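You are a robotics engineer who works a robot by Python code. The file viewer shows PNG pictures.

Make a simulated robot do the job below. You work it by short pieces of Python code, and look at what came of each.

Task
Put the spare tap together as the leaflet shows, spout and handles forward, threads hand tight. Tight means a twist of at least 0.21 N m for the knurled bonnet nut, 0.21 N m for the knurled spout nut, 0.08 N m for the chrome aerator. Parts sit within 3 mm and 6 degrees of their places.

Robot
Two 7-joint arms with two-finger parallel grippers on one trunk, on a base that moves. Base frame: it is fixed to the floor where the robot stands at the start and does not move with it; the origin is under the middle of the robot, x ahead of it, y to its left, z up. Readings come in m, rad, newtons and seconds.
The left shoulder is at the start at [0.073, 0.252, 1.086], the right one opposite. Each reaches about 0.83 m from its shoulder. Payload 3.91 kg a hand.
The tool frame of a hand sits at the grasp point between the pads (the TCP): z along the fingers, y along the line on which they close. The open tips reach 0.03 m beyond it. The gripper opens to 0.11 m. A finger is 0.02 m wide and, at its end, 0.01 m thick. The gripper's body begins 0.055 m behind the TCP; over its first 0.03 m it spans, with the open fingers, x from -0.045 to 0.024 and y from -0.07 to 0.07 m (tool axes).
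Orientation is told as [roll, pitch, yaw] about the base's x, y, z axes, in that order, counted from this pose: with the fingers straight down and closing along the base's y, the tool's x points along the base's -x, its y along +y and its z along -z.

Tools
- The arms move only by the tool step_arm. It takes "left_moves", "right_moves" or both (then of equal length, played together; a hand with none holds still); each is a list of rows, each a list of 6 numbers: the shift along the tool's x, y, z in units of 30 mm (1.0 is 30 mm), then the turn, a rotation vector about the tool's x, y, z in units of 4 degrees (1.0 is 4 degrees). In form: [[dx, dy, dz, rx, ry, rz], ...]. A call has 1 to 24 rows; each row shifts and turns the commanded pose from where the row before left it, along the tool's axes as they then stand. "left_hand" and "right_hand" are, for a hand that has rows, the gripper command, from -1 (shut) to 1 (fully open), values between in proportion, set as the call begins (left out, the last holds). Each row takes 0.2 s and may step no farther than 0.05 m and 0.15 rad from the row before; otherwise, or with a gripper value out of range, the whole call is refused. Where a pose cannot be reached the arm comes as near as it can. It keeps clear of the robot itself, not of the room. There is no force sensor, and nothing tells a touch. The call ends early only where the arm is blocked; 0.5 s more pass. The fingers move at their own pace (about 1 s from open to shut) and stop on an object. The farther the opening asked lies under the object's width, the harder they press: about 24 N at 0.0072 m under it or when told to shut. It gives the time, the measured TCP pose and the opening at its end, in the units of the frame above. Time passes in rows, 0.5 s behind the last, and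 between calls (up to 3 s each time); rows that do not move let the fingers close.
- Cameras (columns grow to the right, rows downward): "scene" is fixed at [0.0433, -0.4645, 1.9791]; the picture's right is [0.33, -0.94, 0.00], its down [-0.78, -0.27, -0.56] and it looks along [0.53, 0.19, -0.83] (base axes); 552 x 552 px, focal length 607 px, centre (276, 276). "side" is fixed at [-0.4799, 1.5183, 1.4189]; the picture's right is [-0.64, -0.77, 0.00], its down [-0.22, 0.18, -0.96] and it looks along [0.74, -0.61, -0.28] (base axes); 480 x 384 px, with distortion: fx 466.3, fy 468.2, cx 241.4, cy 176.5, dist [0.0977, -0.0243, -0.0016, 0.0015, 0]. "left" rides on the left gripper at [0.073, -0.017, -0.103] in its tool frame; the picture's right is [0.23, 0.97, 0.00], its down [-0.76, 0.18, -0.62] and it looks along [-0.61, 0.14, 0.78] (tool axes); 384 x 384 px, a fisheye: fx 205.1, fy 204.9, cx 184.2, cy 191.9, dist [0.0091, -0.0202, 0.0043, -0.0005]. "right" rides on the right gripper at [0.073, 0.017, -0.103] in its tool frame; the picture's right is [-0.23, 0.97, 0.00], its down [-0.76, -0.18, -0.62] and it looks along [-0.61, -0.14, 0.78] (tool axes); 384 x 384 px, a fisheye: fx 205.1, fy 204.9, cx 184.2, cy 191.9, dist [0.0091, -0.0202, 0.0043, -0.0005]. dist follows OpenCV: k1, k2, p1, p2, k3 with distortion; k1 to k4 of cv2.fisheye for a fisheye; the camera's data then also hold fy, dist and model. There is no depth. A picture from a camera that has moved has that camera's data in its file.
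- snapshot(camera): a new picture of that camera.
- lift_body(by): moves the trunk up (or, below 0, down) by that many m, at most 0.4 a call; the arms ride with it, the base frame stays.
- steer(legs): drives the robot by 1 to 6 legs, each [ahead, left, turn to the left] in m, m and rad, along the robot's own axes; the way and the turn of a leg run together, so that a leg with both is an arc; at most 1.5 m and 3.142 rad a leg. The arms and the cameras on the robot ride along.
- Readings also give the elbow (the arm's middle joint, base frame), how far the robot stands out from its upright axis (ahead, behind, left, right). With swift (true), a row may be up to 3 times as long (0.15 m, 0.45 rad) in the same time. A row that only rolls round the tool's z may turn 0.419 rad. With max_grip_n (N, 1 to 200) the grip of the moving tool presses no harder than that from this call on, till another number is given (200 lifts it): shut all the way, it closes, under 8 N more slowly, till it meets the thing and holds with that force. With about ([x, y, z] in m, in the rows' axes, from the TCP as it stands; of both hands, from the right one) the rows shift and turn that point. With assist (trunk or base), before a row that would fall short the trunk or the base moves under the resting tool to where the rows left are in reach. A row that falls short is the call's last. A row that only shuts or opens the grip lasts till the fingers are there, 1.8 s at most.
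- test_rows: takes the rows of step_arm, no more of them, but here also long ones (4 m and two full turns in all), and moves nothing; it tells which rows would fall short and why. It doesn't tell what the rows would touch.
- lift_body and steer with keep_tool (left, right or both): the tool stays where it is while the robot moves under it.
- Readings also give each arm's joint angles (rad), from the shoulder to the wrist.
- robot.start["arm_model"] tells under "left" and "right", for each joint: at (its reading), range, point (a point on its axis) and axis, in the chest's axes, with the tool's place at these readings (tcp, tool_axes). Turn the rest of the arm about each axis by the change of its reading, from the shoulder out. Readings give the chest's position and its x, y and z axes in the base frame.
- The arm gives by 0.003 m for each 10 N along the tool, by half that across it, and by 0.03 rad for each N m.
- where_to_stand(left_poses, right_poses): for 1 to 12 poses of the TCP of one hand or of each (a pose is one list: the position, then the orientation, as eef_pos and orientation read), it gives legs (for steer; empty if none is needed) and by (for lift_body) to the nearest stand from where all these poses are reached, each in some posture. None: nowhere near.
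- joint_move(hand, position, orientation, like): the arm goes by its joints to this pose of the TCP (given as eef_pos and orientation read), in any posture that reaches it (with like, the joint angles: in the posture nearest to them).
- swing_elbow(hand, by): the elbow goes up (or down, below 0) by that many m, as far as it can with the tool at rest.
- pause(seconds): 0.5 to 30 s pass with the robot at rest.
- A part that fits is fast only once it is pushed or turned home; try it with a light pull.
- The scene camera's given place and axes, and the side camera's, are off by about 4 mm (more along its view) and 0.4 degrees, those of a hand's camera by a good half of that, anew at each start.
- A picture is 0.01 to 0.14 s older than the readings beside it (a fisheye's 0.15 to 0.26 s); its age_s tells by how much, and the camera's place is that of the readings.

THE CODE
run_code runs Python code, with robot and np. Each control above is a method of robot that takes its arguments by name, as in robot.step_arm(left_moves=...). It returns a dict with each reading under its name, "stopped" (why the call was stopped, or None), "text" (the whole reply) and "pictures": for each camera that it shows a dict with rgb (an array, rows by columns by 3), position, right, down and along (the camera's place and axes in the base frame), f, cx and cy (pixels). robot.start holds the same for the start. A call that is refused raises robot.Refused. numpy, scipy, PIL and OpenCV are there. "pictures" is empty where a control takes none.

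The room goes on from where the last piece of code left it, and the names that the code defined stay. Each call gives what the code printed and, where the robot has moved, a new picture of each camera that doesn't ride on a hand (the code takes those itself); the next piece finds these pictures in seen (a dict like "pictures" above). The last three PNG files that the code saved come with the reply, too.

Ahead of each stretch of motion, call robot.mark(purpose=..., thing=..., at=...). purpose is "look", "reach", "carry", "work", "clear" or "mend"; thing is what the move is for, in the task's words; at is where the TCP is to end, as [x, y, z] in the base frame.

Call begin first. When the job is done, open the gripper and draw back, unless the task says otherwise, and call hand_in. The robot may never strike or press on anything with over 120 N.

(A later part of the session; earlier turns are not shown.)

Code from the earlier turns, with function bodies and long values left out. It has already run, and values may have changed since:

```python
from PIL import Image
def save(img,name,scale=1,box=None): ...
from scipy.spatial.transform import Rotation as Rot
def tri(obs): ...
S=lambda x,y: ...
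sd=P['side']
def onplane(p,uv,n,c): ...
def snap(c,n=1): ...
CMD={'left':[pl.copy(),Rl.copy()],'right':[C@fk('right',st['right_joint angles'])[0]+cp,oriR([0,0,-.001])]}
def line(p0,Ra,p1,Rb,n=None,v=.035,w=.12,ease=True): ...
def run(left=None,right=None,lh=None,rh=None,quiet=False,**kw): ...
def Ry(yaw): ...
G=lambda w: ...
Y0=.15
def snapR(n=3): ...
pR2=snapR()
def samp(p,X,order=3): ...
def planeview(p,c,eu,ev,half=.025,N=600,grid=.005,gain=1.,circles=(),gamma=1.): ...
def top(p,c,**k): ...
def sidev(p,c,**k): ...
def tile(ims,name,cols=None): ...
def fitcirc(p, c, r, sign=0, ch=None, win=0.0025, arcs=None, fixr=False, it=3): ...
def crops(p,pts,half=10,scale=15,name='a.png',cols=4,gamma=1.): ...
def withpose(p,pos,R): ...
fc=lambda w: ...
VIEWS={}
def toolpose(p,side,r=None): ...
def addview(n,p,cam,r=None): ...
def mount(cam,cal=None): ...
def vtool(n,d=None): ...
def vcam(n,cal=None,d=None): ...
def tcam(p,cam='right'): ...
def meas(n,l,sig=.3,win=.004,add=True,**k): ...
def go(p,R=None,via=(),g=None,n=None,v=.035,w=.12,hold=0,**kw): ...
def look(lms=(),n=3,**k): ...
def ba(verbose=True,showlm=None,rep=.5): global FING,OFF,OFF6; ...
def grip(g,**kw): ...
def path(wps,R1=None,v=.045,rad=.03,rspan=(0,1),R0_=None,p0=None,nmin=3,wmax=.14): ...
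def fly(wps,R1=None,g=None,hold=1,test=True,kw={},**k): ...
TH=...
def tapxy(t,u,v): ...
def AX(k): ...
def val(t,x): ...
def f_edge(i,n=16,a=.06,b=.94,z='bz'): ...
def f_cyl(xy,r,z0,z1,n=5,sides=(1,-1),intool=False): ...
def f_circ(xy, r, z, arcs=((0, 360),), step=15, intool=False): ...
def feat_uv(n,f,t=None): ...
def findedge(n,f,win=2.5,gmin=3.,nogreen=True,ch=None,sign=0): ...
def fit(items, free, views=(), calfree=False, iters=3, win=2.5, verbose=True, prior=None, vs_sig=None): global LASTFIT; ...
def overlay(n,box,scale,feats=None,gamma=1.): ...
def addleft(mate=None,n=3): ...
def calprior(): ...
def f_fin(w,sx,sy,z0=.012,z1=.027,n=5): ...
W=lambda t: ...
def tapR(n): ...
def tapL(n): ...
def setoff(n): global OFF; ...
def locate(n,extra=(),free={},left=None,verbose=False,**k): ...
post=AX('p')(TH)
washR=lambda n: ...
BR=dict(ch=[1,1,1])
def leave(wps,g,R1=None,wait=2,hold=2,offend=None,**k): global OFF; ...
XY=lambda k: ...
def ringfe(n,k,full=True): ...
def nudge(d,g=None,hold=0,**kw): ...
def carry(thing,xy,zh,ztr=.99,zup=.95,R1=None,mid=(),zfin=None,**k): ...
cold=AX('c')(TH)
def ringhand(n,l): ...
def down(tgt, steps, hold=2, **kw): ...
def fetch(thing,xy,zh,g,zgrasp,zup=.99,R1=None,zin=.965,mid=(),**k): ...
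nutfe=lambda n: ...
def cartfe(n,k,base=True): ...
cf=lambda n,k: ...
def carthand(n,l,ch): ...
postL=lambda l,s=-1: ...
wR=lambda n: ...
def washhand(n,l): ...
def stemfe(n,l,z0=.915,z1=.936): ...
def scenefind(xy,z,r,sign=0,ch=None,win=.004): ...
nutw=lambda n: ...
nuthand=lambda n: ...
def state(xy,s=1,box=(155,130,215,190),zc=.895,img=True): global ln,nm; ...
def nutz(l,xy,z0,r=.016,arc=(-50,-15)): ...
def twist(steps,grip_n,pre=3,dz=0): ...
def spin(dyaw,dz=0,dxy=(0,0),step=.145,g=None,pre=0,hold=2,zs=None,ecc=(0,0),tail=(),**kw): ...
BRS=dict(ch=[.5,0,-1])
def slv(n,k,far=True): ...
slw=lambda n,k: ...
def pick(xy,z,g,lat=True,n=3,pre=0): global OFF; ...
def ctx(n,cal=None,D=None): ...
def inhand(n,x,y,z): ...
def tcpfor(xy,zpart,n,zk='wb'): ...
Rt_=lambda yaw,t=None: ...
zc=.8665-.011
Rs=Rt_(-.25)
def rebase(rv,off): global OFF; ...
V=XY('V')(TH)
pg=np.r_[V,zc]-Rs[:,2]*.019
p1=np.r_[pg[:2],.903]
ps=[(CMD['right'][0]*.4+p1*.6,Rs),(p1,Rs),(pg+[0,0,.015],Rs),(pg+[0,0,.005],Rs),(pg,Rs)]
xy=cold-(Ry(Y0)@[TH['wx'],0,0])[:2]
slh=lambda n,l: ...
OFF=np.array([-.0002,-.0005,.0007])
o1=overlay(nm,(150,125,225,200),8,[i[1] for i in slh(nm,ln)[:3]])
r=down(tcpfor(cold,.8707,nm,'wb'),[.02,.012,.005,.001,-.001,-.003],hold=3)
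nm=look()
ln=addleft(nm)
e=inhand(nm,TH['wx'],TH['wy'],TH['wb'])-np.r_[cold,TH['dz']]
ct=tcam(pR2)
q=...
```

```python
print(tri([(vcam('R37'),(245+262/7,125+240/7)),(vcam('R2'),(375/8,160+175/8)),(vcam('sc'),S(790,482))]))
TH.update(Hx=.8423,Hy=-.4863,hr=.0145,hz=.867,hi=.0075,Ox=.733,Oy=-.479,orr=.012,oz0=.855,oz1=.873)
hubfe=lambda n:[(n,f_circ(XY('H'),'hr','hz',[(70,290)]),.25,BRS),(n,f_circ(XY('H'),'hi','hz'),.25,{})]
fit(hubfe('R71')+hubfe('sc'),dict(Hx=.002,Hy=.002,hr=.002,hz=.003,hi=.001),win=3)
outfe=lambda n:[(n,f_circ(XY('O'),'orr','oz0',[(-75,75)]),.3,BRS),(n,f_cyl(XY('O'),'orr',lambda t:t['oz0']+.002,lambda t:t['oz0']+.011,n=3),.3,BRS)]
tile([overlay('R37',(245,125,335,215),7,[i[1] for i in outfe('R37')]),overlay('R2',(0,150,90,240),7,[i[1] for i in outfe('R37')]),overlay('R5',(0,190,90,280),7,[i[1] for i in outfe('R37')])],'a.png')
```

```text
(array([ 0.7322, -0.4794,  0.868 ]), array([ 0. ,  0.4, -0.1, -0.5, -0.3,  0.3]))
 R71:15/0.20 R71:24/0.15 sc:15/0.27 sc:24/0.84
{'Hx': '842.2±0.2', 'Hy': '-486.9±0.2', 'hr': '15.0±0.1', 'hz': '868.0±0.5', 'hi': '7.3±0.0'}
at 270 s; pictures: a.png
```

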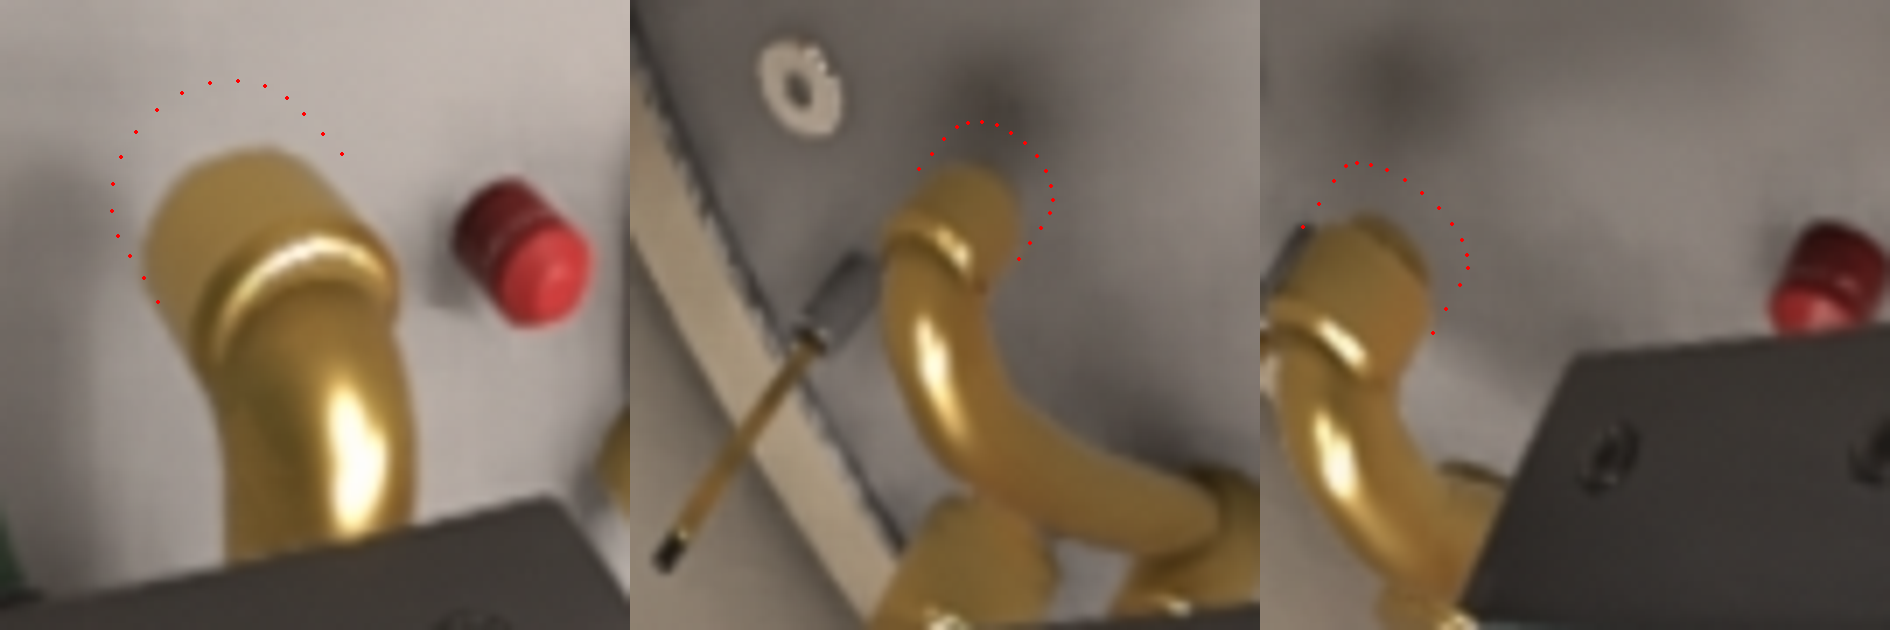

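```python
TH.update(Ox=.7375,Oy=-.4797,orr=.0108,oz0=.858)
fit(outfe('R37')+outfe('R2')+outfe('R44')+outfe('sc'),dict(Ox=.003,Oy=.003,orr=.002,oz0=.004),win=4,iters=4)
tile([overlay('R37',(245,125,335,215),7),overlay('R2',(0,150,90,240),7),overlay('R5',(0,190,90,280),7,[i[1] for i in outfe('R37')])],'a.png')
d_=XY('H')(TH)-XY('O')(TH);print(np.linalg.norm(d_),np.arctan2(d_[1],d_[0]))
cs_=np.r_[XY('O')(TH),.865]
tile([sidev(vcam(n),cs_,half=.03,gamma=.8) for n in('R5','R44','R37')],'b.png')
```

```text
R37:11/0.08 R37:6/0.19 R2:8/0.50 R2:6/0.24 R44:11/0.81 R44:6/0.95 sc:11/0.31 sc:6/0.69
{'Ox': '734.3±0.1', 'Oy': '-480.4±0.1', 'orr': '10.6±0.1', 'oz0': '864.6±0.2'}
0.1080689508380246 -0.06095732546689693
at 270 s; pictures: a.png, b.png
```

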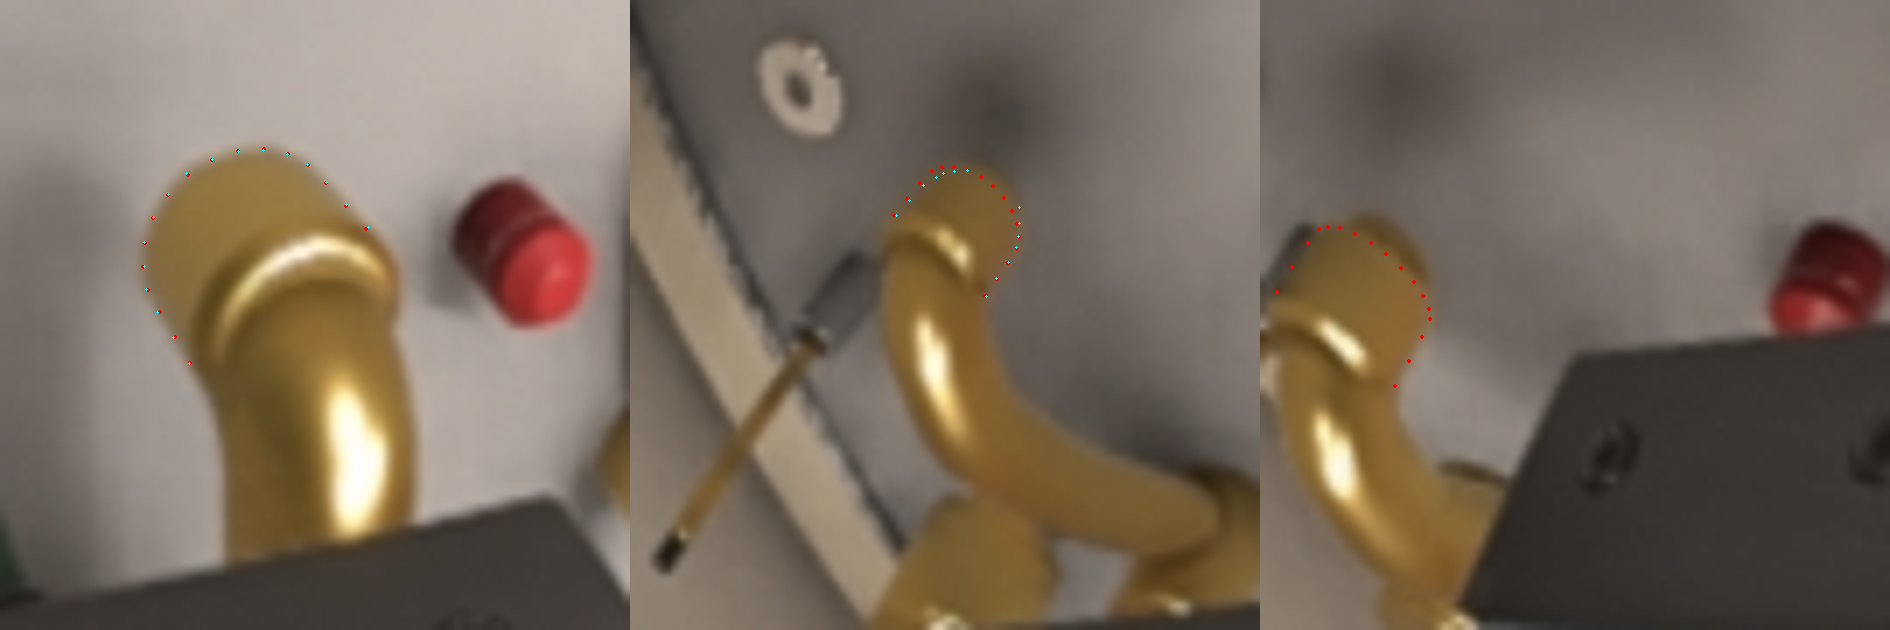

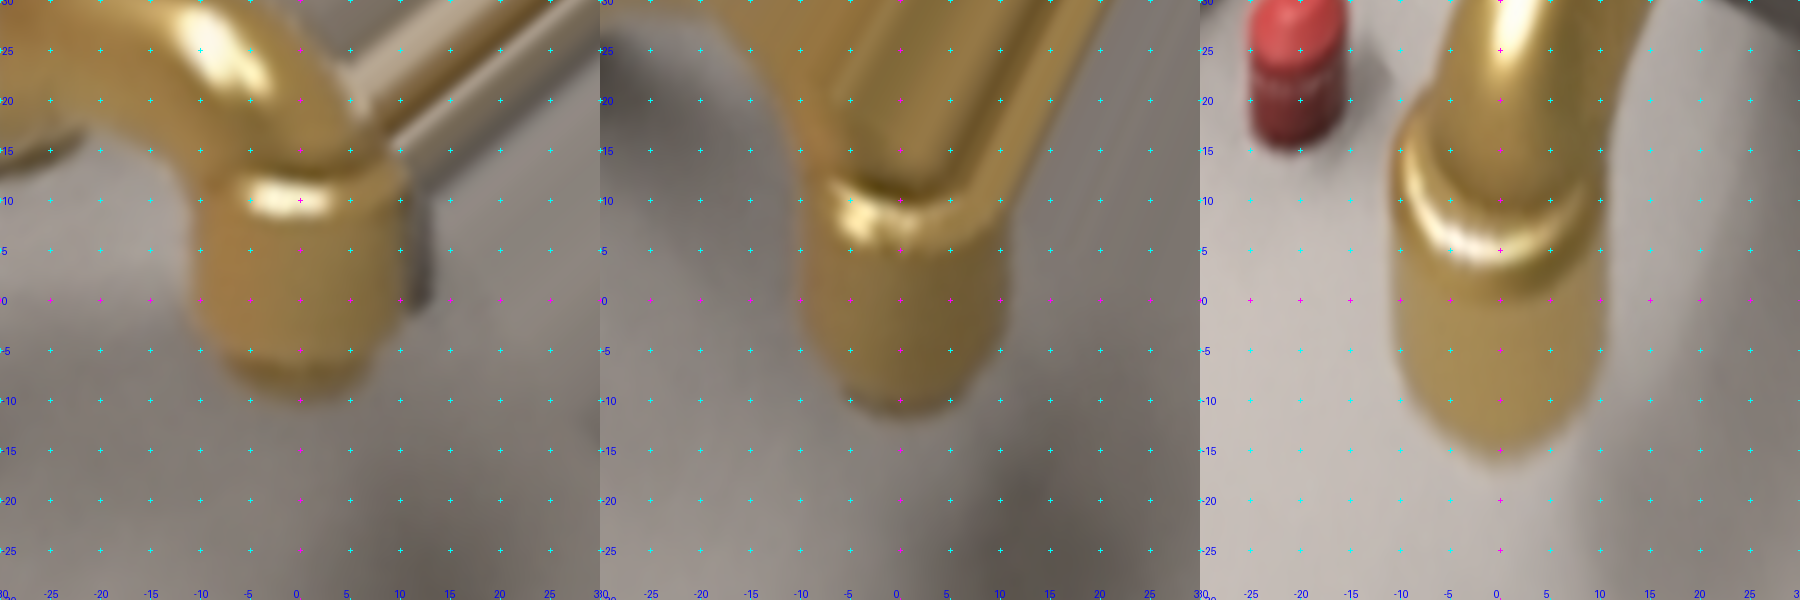

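```python
PARTR=np.eye(3);YS=-.062
OFF=np.array([-.0003,-.0005,.0005]);OFFM=np.array([0,0,0.])
Hh=XY('H')(TH);c=CMD['right'][0]+OFF
robot.mark(purpose='reach',thing='spout',at=[float(Hh[0]),float(Hh[1]),.870])
r=leave([[c[0],c[1],1.005],[.70,-.2,1.005],[Hh[0],Hh[1],.975],[Hh[0],Hh[1],.912]],G(.046),R1=Ry(YS),offend=OFFM,rad=.04,hold=3,rspan=(.15,.9))
nm=look();save(VIEWS[nm]['p']['rgb'],'a.png',2.5)
hubw=lambda n:[(n,f_circ(XY('H'),'hr','hz',[(80,280)]),.2,BRS),(n,f_circ(XY('H'),'hi','hz',[(-75,75)]),.2,{})]
fit(hubw(nm),dict(Hx=.002,Hy=.002,hr=.0003,hi=.0003),win=3.5);overlay(nm,(150,105,220,185),8).save('b.png')
ln=addleft(None);fit(tapL(ln),{},[ln],verbose=False);sidev(vcam(ln),np.r_[post,.90],half=.07,gamma=.8,N=900).save('c.png')
```

```text
right t 275.4 pos [0.8417, -0.4874, 0.9119] err mm [-0.5 -0.5 -0.1] rot mrad [-4.  0. -1.] w 0.0458 q [ 1.99  1.53 -1.37  1.14  1.53 -1.64  0.17] elb [0.5304, -0.4865, 1.0832]
right t 275.7 pos [0.8418, -0.4874, 0.912] err mm [-0.4 -0.5  0. ] rot mrad [-4. -2. -1.] w 0.0458 q [ 1.99  1.53 -1.37  1.14  1.53 -1.64  0.17] elb [0.5304, -0.4865, 1.0832]
 R76:14/0.07 R76:10/0.13
{'Hx': '843.0±0.1', 'Hy': '-487.5±0.1', 'hr': '14.8±0.1', 'hi': '7.3±0.1'}
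at 276 s; pictures: scene, side, a.png, b.png, c.png
```

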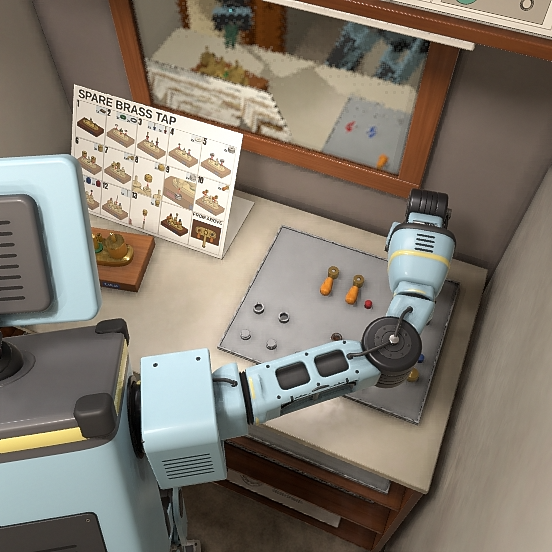

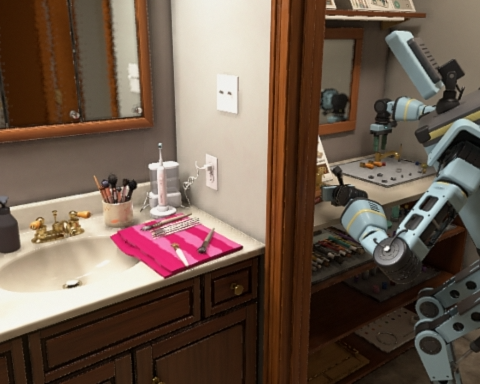

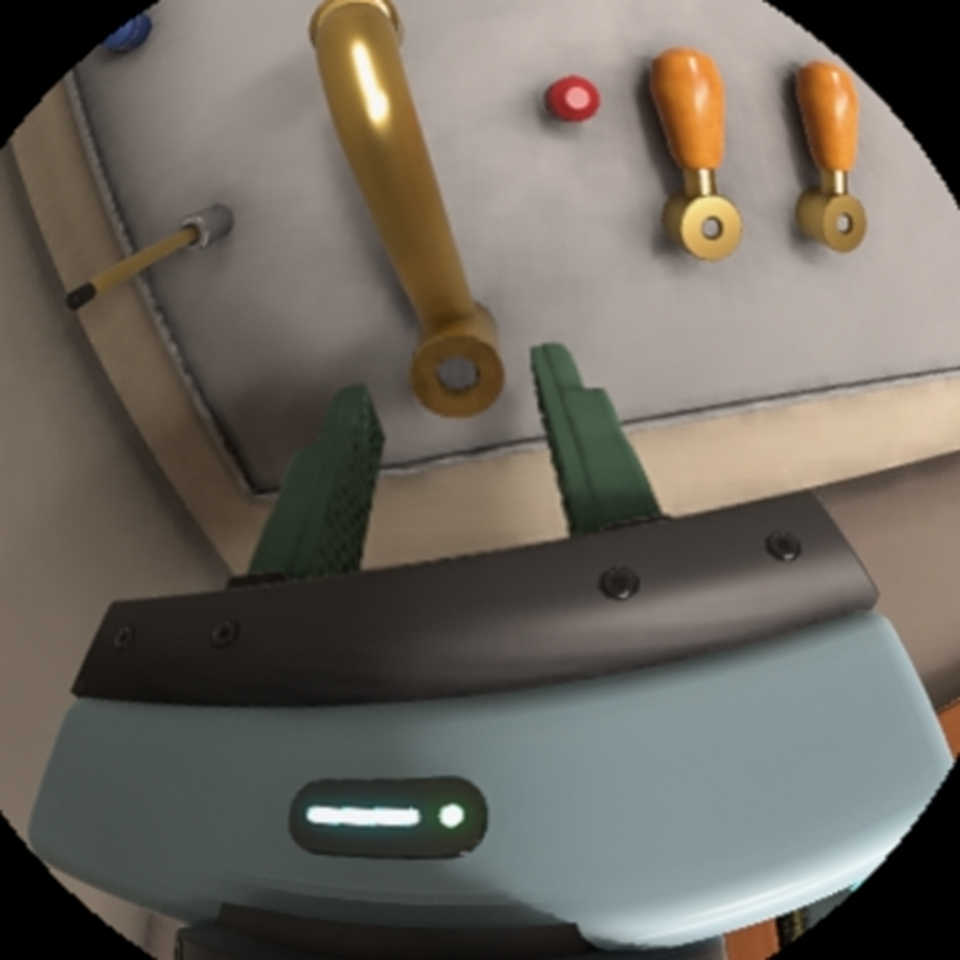

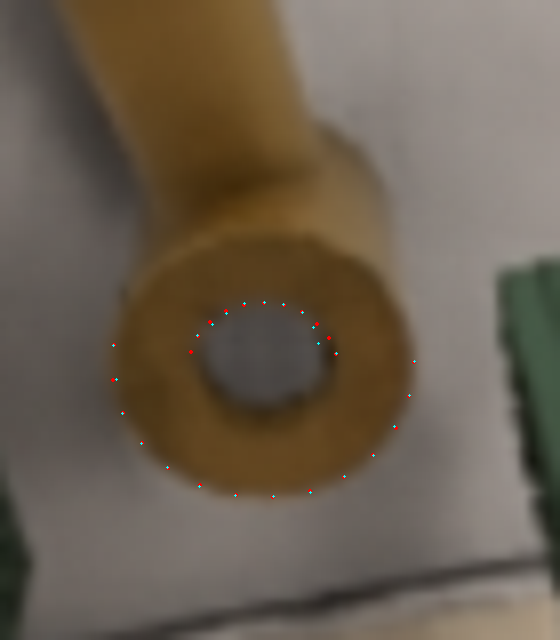

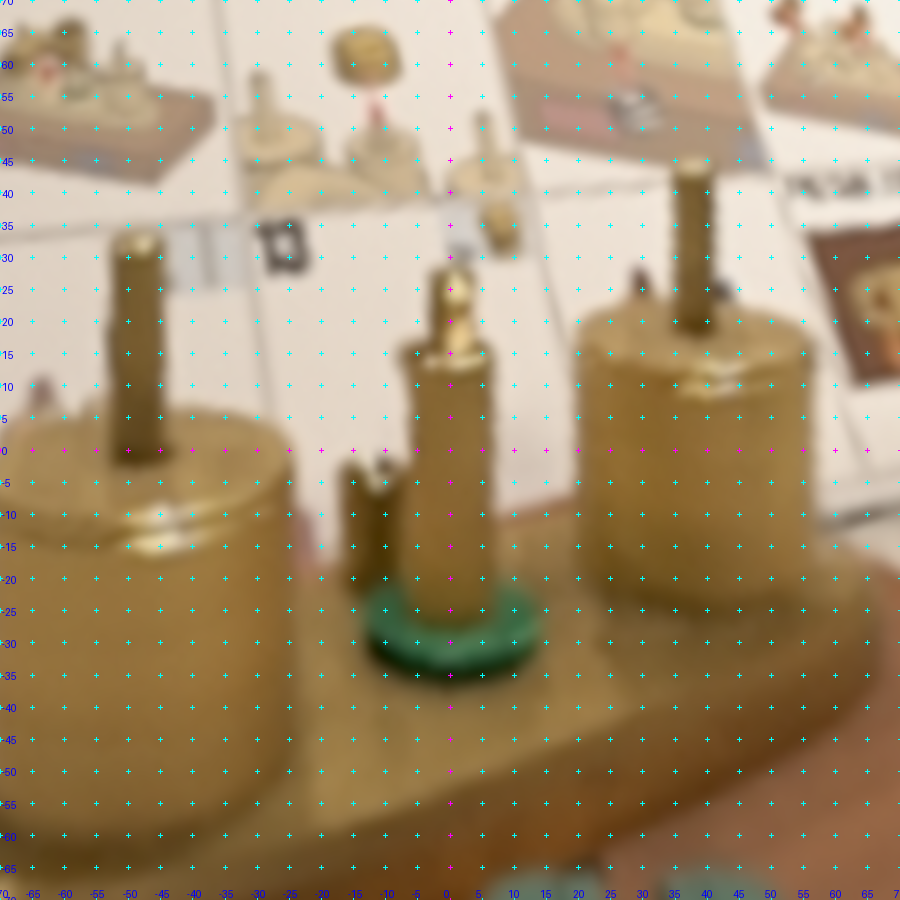

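```python
import inspect, time
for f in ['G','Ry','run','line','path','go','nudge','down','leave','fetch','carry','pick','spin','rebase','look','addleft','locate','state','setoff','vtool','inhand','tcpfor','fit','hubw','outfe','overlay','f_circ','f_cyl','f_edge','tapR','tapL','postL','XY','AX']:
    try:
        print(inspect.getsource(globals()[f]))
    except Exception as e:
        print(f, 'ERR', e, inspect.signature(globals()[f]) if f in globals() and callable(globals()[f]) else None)
```

```text
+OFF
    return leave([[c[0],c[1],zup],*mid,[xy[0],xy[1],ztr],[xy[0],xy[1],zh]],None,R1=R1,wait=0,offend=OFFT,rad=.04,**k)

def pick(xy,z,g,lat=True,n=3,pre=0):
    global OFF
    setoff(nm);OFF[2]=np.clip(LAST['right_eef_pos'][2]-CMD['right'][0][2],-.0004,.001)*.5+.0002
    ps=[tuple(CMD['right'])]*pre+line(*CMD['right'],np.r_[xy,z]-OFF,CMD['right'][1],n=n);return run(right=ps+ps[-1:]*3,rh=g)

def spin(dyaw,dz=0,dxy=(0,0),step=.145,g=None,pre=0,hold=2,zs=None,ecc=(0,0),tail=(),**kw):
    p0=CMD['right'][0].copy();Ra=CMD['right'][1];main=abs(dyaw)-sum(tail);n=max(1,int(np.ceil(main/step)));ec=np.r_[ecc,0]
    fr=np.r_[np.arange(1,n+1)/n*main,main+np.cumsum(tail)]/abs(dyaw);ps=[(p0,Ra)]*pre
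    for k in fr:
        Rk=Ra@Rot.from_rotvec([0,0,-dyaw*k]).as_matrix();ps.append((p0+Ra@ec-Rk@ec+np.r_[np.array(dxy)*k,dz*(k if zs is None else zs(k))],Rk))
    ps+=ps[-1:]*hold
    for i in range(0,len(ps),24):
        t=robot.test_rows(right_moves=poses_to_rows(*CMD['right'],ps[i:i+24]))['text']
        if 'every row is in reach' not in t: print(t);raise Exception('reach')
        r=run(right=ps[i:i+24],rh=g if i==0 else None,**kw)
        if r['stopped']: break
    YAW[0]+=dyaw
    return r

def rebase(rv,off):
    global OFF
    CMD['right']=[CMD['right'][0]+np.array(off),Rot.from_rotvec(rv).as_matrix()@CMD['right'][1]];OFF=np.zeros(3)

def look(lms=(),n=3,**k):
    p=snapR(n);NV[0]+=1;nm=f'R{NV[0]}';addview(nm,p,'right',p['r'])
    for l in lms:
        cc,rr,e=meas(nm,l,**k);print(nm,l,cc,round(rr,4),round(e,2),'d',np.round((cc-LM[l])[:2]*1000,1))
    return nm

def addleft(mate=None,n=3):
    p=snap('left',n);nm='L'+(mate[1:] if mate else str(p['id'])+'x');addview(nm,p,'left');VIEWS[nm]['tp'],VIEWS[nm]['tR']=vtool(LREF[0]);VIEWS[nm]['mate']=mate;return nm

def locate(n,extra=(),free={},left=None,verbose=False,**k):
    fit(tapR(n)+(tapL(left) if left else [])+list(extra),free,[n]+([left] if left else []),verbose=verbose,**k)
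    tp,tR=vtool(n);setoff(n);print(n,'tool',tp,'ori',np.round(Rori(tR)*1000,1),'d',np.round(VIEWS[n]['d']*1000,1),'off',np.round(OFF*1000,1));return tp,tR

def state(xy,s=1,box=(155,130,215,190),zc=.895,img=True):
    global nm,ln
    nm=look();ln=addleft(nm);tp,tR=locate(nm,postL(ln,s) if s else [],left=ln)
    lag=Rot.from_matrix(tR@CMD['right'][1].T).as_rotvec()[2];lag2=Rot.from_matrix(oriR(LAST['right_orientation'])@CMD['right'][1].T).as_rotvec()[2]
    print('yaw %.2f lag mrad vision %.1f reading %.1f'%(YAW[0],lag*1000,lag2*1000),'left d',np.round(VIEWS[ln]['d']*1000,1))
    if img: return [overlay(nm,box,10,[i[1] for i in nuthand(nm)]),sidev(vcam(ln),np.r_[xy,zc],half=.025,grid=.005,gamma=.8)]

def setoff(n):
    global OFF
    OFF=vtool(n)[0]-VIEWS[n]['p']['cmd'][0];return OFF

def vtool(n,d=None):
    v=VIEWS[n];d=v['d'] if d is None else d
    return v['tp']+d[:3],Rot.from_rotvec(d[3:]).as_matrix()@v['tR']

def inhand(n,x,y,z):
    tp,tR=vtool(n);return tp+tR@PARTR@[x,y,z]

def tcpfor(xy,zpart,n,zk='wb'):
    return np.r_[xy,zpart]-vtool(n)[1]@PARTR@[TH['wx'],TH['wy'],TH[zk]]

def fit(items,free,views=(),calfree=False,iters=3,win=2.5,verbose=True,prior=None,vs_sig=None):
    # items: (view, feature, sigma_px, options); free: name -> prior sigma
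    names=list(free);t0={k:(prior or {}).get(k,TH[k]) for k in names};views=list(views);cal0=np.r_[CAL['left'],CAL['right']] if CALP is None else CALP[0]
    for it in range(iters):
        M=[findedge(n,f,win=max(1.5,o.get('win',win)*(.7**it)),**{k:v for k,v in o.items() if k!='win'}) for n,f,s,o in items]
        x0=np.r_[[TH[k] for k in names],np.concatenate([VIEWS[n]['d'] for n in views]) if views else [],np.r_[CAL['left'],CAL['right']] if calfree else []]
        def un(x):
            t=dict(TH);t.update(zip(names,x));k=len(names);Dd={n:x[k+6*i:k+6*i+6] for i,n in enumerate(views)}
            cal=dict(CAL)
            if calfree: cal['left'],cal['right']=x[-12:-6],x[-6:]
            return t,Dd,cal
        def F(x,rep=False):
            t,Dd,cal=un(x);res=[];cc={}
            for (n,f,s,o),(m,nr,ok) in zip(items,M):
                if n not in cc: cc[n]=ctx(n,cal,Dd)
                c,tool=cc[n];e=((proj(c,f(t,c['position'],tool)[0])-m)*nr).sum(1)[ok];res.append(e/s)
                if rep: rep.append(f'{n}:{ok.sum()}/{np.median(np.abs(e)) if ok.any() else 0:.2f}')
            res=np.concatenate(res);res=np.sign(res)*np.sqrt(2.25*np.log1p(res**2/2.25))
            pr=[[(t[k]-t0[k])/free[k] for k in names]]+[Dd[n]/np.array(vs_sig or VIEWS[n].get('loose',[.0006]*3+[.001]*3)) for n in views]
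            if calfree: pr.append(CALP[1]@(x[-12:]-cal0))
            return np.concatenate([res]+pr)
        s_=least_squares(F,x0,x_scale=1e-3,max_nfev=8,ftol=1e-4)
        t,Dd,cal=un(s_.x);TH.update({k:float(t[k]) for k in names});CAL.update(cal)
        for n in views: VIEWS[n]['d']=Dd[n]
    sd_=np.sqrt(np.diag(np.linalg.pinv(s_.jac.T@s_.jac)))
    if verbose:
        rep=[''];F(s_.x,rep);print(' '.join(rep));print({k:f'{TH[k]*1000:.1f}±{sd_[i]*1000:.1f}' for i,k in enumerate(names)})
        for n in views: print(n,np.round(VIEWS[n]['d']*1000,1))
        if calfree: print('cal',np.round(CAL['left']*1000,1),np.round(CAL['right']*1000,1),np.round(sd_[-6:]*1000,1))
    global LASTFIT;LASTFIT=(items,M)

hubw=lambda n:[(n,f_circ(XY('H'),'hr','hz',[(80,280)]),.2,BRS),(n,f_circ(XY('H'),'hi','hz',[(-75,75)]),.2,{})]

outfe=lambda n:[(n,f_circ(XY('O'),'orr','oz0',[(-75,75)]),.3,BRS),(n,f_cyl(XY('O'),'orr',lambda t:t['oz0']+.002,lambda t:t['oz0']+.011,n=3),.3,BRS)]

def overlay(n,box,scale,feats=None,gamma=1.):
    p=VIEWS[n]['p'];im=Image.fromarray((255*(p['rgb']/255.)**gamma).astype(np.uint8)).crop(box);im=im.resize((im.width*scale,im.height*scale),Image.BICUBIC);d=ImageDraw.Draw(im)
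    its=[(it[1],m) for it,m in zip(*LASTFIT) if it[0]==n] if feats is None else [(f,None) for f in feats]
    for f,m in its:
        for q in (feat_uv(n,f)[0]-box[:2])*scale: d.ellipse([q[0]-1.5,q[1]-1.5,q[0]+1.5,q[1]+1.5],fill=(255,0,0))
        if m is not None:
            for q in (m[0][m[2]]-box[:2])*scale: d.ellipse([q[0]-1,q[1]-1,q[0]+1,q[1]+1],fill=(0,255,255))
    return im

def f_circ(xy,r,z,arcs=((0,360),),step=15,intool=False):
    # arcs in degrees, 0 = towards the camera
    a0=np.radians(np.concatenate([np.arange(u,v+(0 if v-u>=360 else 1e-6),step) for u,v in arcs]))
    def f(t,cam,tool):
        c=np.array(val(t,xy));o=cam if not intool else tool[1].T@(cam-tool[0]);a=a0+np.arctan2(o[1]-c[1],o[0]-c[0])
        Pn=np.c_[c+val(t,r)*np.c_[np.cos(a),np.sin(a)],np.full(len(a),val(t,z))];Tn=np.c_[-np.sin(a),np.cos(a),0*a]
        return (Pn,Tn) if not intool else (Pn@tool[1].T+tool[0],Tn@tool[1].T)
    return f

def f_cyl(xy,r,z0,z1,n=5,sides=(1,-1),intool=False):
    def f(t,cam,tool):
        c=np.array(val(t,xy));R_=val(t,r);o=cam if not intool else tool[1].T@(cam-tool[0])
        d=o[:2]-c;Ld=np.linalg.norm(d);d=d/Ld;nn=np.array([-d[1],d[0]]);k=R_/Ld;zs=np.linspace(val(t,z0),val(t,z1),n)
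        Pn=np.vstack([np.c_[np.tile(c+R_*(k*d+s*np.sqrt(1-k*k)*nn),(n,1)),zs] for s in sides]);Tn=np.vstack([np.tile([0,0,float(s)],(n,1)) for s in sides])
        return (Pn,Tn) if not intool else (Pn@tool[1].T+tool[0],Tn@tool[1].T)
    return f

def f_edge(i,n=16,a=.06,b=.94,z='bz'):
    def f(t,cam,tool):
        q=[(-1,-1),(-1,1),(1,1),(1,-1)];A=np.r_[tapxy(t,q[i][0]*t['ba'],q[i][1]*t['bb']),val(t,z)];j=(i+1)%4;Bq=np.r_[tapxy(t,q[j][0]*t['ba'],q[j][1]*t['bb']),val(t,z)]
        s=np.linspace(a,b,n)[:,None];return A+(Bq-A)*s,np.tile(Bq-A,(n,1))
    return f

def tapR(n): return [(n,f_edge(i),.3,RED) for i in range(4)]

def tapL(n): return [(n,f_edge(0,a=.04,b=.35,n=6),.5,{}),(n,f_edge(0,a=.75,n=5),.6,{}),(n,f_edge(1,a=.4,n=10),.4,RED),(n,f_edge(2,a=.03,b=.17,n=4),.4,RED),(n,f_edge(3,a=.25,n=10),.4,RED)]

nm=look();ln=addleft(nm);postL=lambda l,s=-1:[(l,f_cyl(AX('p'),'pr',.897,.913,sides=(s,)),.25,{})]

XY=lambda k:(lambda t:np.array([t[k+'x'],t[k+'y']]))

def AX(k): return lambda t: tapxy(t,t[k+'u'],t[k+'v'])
at 276 s; pictures: none, as the robot has not moved
```

```python
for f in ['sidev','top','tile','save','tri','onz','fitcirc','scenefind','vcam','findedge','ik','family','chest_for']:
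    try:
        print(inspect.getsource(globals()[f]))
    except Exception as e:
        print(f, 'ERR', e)
print({k:round(v,4) for k,v in TH.items()})
save(Image.fromarray(VIEWS[nm]['p']['rgb']).resize((1152,1152),Image.BICUBIC),'a.png') if 'name' in inspect.signature(save).parameters or True else None
```

```text
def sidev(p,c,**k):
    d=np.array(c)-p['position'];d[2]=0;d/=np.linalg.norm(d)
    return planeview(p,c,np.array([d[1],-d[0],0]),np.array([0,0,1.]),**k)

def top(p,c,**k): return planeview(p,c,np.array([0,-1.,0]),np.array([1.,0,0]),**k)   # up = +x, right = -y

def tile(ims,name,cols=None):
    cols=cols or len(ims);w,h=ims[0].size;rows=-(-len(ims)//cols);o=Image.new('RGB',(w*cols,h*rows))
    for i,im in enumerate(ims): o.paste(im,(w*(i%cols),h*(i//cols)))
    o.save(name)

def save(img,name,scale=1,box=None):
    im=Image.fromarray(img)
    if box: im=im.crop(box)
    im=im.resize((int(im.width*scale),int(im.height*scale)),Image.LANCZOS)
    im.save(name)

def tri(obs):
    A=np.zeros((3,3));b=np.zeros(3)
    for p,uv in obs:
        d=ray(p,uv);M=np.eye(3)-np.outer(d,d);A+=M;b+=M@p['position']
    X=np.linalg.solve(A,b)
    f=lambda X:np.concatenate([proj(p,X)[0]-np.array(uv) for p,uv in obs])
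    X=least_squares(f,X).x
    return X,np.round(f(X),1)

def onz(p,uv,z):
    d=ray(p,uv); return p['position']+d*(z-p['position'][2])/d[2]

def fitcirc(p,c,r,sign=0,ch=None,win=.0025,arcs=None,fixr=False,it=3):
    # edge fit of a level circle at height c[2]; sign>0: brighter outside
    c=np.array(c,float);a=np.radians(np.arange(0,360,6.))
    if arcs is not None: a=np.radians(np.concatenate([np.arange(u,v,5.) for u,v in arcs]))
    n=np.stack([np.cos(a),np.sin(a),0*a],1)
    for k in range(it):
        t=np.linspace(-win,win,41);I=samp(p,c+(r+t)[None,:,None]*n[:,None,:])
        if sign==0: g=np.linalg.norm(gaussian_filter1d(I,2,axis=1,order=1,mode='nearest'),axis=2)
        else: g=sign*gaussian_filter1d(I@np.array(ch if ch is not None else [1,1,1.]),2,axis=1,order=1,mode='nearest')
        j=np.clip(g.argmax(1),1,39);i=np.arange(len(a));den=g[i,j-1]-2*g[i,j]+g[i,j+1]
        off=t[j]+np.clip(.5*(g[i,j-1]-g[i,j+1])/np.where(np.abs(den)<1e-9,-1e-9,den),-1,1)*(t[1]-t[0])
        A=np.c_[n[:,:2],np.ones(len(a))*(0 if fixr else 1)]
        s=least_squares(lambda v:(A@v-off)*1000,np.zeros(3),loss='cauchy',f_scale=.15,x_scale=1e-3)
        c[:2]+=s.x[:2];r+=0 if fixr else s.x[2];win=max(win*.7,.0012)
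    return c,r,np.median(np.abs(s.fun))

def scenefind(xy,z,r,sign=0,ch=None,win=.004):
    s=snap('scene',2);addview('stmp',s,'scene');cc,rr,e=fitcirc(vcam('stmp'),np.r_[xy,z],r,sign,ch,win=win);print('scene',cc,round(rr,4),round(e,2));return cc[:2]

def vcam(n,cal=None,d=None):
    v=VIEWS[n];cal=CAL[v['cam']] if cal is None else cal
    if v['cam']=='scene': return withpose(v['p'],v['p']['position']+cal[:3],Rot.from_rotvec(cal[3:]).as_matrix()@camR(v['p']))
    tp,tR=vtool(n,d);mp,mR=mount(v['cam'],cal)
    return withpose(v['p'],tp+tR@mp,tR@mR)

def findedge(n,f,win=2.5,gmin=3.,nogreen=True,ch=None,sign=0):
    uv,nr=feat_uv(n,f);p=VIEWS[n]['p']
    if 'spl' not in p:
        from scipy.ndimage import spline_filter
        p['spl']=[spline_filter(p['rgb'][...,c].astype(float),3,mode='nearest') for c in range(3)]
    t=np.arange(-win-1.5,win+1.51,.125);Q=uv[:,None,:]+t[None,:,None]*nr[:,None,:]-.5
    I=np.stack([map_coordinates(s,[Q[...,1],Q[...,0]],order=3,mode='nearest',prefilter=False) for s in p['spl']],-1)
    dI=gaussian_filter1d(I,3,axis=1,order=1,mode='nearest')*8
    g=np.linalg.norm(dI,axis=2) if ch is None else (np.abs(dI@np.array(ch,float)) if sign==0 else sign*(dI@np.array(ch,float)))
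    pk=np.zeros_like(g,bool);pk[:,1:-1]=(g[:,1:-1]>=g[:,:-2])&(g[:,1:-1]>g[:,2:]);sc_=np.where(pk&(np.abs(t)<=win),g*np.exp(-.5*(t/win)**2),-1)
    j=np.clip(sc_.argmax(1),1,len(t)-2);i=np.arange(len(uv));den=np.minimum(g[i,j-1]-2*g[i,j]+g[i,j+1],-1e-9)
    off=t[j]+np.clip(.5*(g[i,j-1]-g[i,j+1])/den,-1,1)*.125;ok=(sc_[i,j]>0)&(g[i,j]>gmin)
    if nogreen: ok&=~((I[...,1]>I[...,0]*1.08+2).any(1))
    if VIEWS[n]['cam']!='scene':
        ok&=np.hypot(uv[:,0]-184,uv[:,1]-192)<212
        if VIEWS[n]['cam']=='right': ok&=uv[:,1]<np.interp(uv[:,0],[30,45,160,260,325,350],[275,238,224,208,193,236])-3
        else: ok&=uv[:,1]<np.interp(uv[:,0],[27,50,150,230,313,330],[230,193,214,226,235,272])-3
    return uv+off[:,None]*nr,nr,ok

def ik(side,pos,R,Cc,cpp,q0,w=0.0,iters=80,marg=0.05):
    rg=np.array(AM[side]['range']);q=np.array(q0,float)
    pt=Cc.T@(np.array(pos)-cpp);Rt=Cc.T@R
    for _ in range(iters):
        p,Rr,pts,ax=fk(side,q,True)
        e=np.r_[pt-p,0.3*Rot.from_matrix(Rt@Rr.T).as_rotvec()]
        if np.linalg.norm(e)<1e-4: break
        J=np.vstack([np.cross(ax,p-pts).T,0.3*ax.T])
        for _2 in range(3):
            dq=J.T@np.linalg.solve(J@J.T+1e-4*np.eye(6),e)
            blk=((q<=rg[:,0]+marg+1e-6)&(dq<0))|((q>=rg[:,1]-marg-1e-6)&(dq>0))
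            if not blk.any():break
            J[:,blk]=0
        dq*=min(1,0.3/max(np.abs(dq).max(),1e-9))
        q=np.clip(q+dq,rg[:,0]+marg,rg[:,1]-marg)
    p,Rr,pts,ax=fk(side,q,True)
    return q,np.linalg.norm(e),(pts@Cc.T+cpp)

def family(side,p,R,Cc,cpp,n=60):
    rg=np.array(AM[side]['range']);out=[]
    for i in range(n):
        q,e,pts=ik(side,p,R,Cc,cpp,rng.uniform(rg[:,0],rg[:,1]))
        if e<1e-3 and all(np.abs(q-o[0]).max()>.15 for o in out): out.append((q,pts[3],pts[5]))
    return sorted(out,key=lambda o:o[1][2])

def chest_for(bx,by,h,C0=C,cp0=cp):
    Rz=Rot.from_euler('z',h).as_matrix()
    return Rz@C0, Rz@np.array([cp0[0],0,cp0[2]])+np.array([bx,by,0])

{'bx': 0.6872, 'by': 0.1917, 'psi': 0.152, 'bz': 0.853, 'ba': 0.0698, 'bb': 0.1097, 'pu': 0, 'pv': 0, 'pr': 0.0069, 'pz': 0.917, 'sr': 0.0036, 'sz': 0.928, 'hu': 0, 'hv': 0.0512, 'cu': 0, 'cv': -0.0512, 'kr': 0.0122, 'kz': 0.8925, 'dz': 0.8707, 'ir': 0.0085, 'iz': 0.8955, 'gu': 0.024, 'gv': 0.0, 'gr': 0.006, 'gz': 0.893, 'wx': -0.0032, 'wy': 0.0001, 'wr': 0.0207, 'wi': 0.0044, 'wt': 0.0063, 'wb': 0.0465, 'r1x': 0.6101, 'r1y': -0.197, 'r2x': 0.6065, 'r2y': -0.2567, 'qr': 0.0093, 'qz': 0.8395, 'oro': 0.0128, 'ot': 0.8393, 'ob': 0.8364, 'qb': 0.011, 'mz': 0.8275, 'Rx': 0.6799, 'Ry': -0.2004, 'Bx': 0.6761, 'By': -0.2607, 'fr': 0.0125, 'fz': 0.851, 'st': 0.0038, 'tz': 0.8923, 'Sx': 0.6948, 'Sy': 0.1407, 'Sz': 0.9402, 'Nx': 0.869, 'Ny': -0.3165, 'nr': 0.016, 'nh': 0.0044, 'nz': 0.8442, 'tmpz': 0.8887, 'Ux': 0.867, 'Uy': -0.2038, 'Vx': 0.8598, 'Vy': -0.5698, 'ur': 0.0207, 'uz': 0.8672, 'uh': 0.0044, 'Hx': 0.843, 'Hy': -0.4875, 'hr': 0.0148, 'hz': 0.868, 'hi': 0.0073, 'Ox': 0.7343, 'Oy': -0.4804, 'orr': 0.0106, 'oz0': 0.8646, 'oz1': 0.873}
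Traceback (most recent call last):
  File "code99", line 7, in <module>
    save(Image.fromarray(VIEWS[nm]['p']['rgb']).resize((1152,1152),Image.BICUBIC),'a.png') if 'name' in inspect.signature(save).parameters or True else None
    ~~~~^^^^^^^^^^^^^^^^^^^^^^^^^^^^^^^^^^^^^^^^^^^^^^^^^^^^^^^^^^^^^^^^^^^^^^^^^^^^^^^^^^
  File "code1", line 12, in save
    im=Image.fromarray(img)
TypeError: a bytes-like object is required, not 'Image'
at 276 s; pictures: none, as the robot has not moved
```

```python
save(VIEWS[nm]['p']['rgb'],'a.png',3)
s=snap('scene',2);save(s['rgb'],'b.png',2)
l=snap('left',2);save(l['rgb'],'c.png',3)
print(nm, list(VIEWS)[-12:])
```

```text
R76 ['L70', 'R71', 'L139x', 'R72', 'R73', 'L73', 'R74', 'L74', 'R75', 'L75', 'R76', 'L148x']
at 276 s; pictures: a.png, b.png, c.png
```

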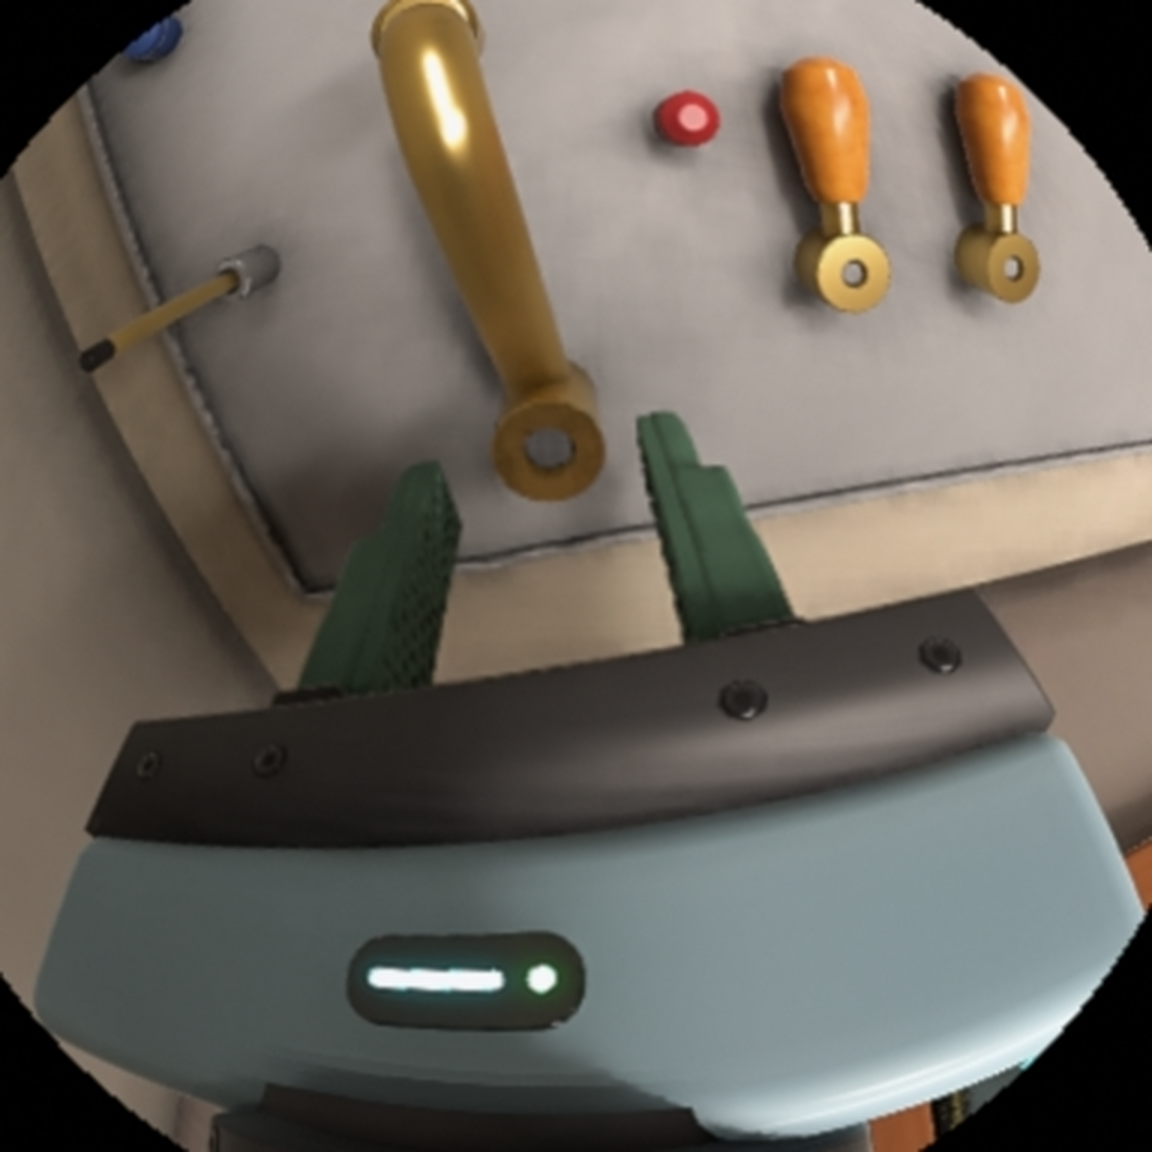

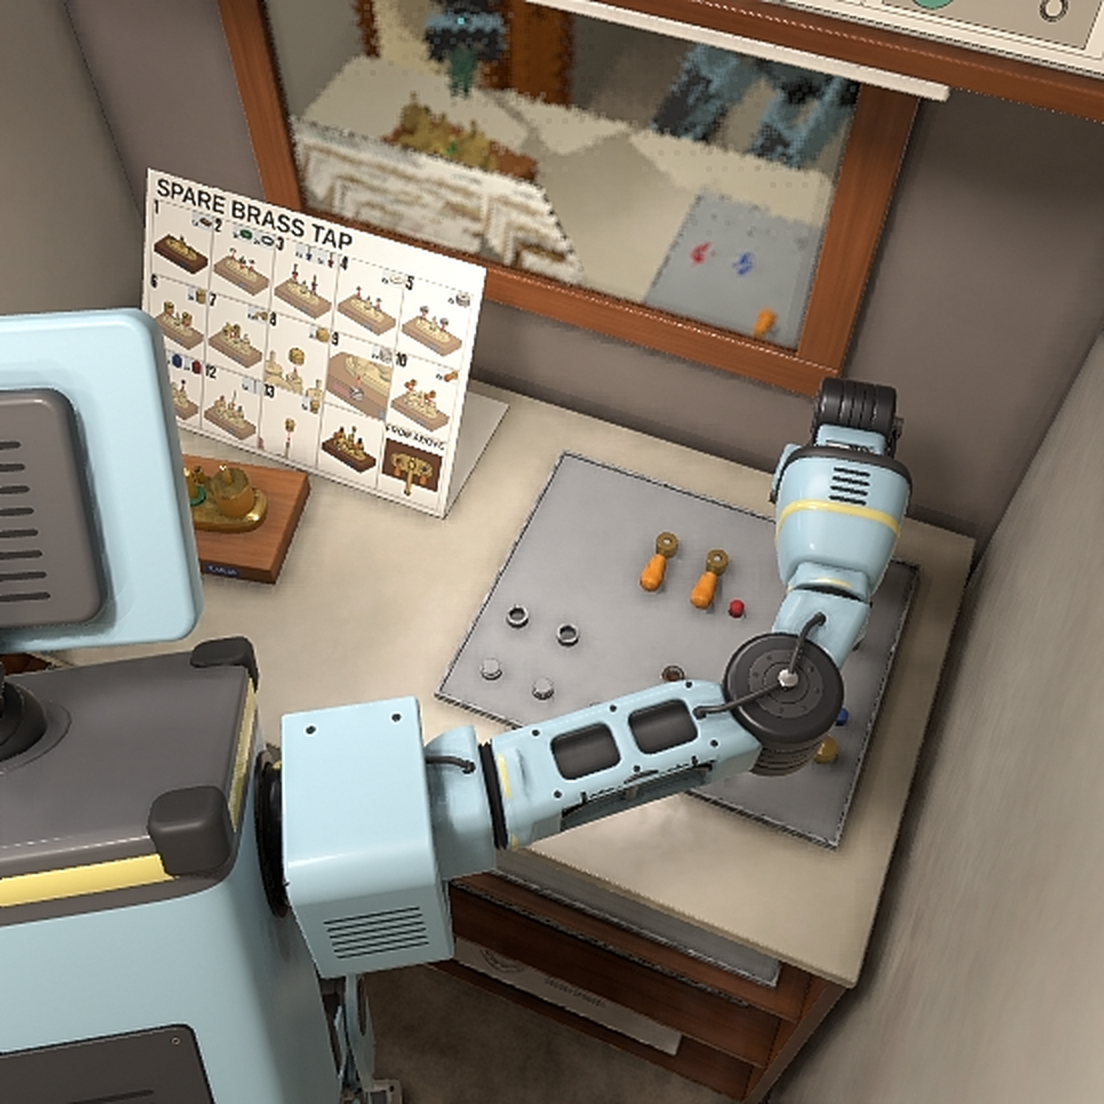

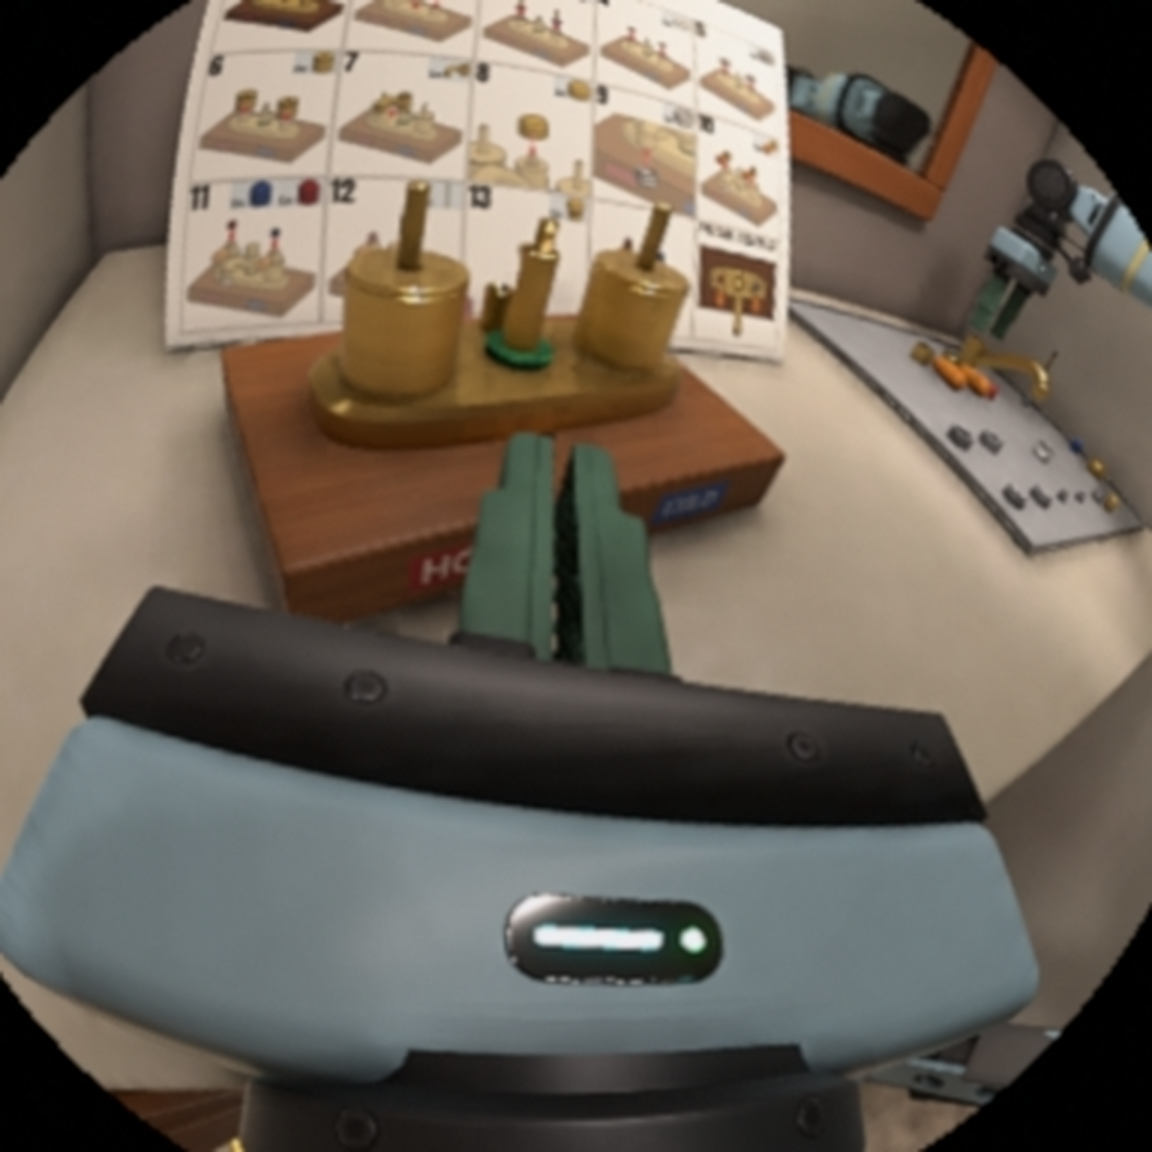

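```python
robot.mark(purpose='reach',thing='spout',at=[0.8430,-0.4875,0.870])
OFF=np.array([-.0004,-.0005,0.])
ps=line(*CMD['right'],np.array([0.8430,-0.4875,0.870])-OFF,CMD['right'][1],n=4)
run(right=ps)
r=nudge([0,0,0],g=-1,hold=1,max_grip_n=200)
nm=look()
save(VIEWS[nm]['p']['rgb'],'a.png',3)
```

```text
right t 276.8 pos [0.8408, -0.4867, 0.8714] err mm [-2.6  0.3  1.4] rot mrad [-4.  0. -1.] w 0.0458 q [ 1.9   1.52 -1.41  1.13  1.58 -1.52  0.16] elb [0.5336, -0.4864, 1.0785]
right t 277.8 pos [0.8407, -0.4869, 0.8717] err mm [-2.7  0.1  1.7] rot mrad [-4. -2. -1.] w 0.0295 q [ 1.9   1.52 -1.41  1.13  1.58 -1.52  0.17] elb [0.5336, -0.4864, 1.0785]
at 278 s; pictures: scene, side, a.png
```

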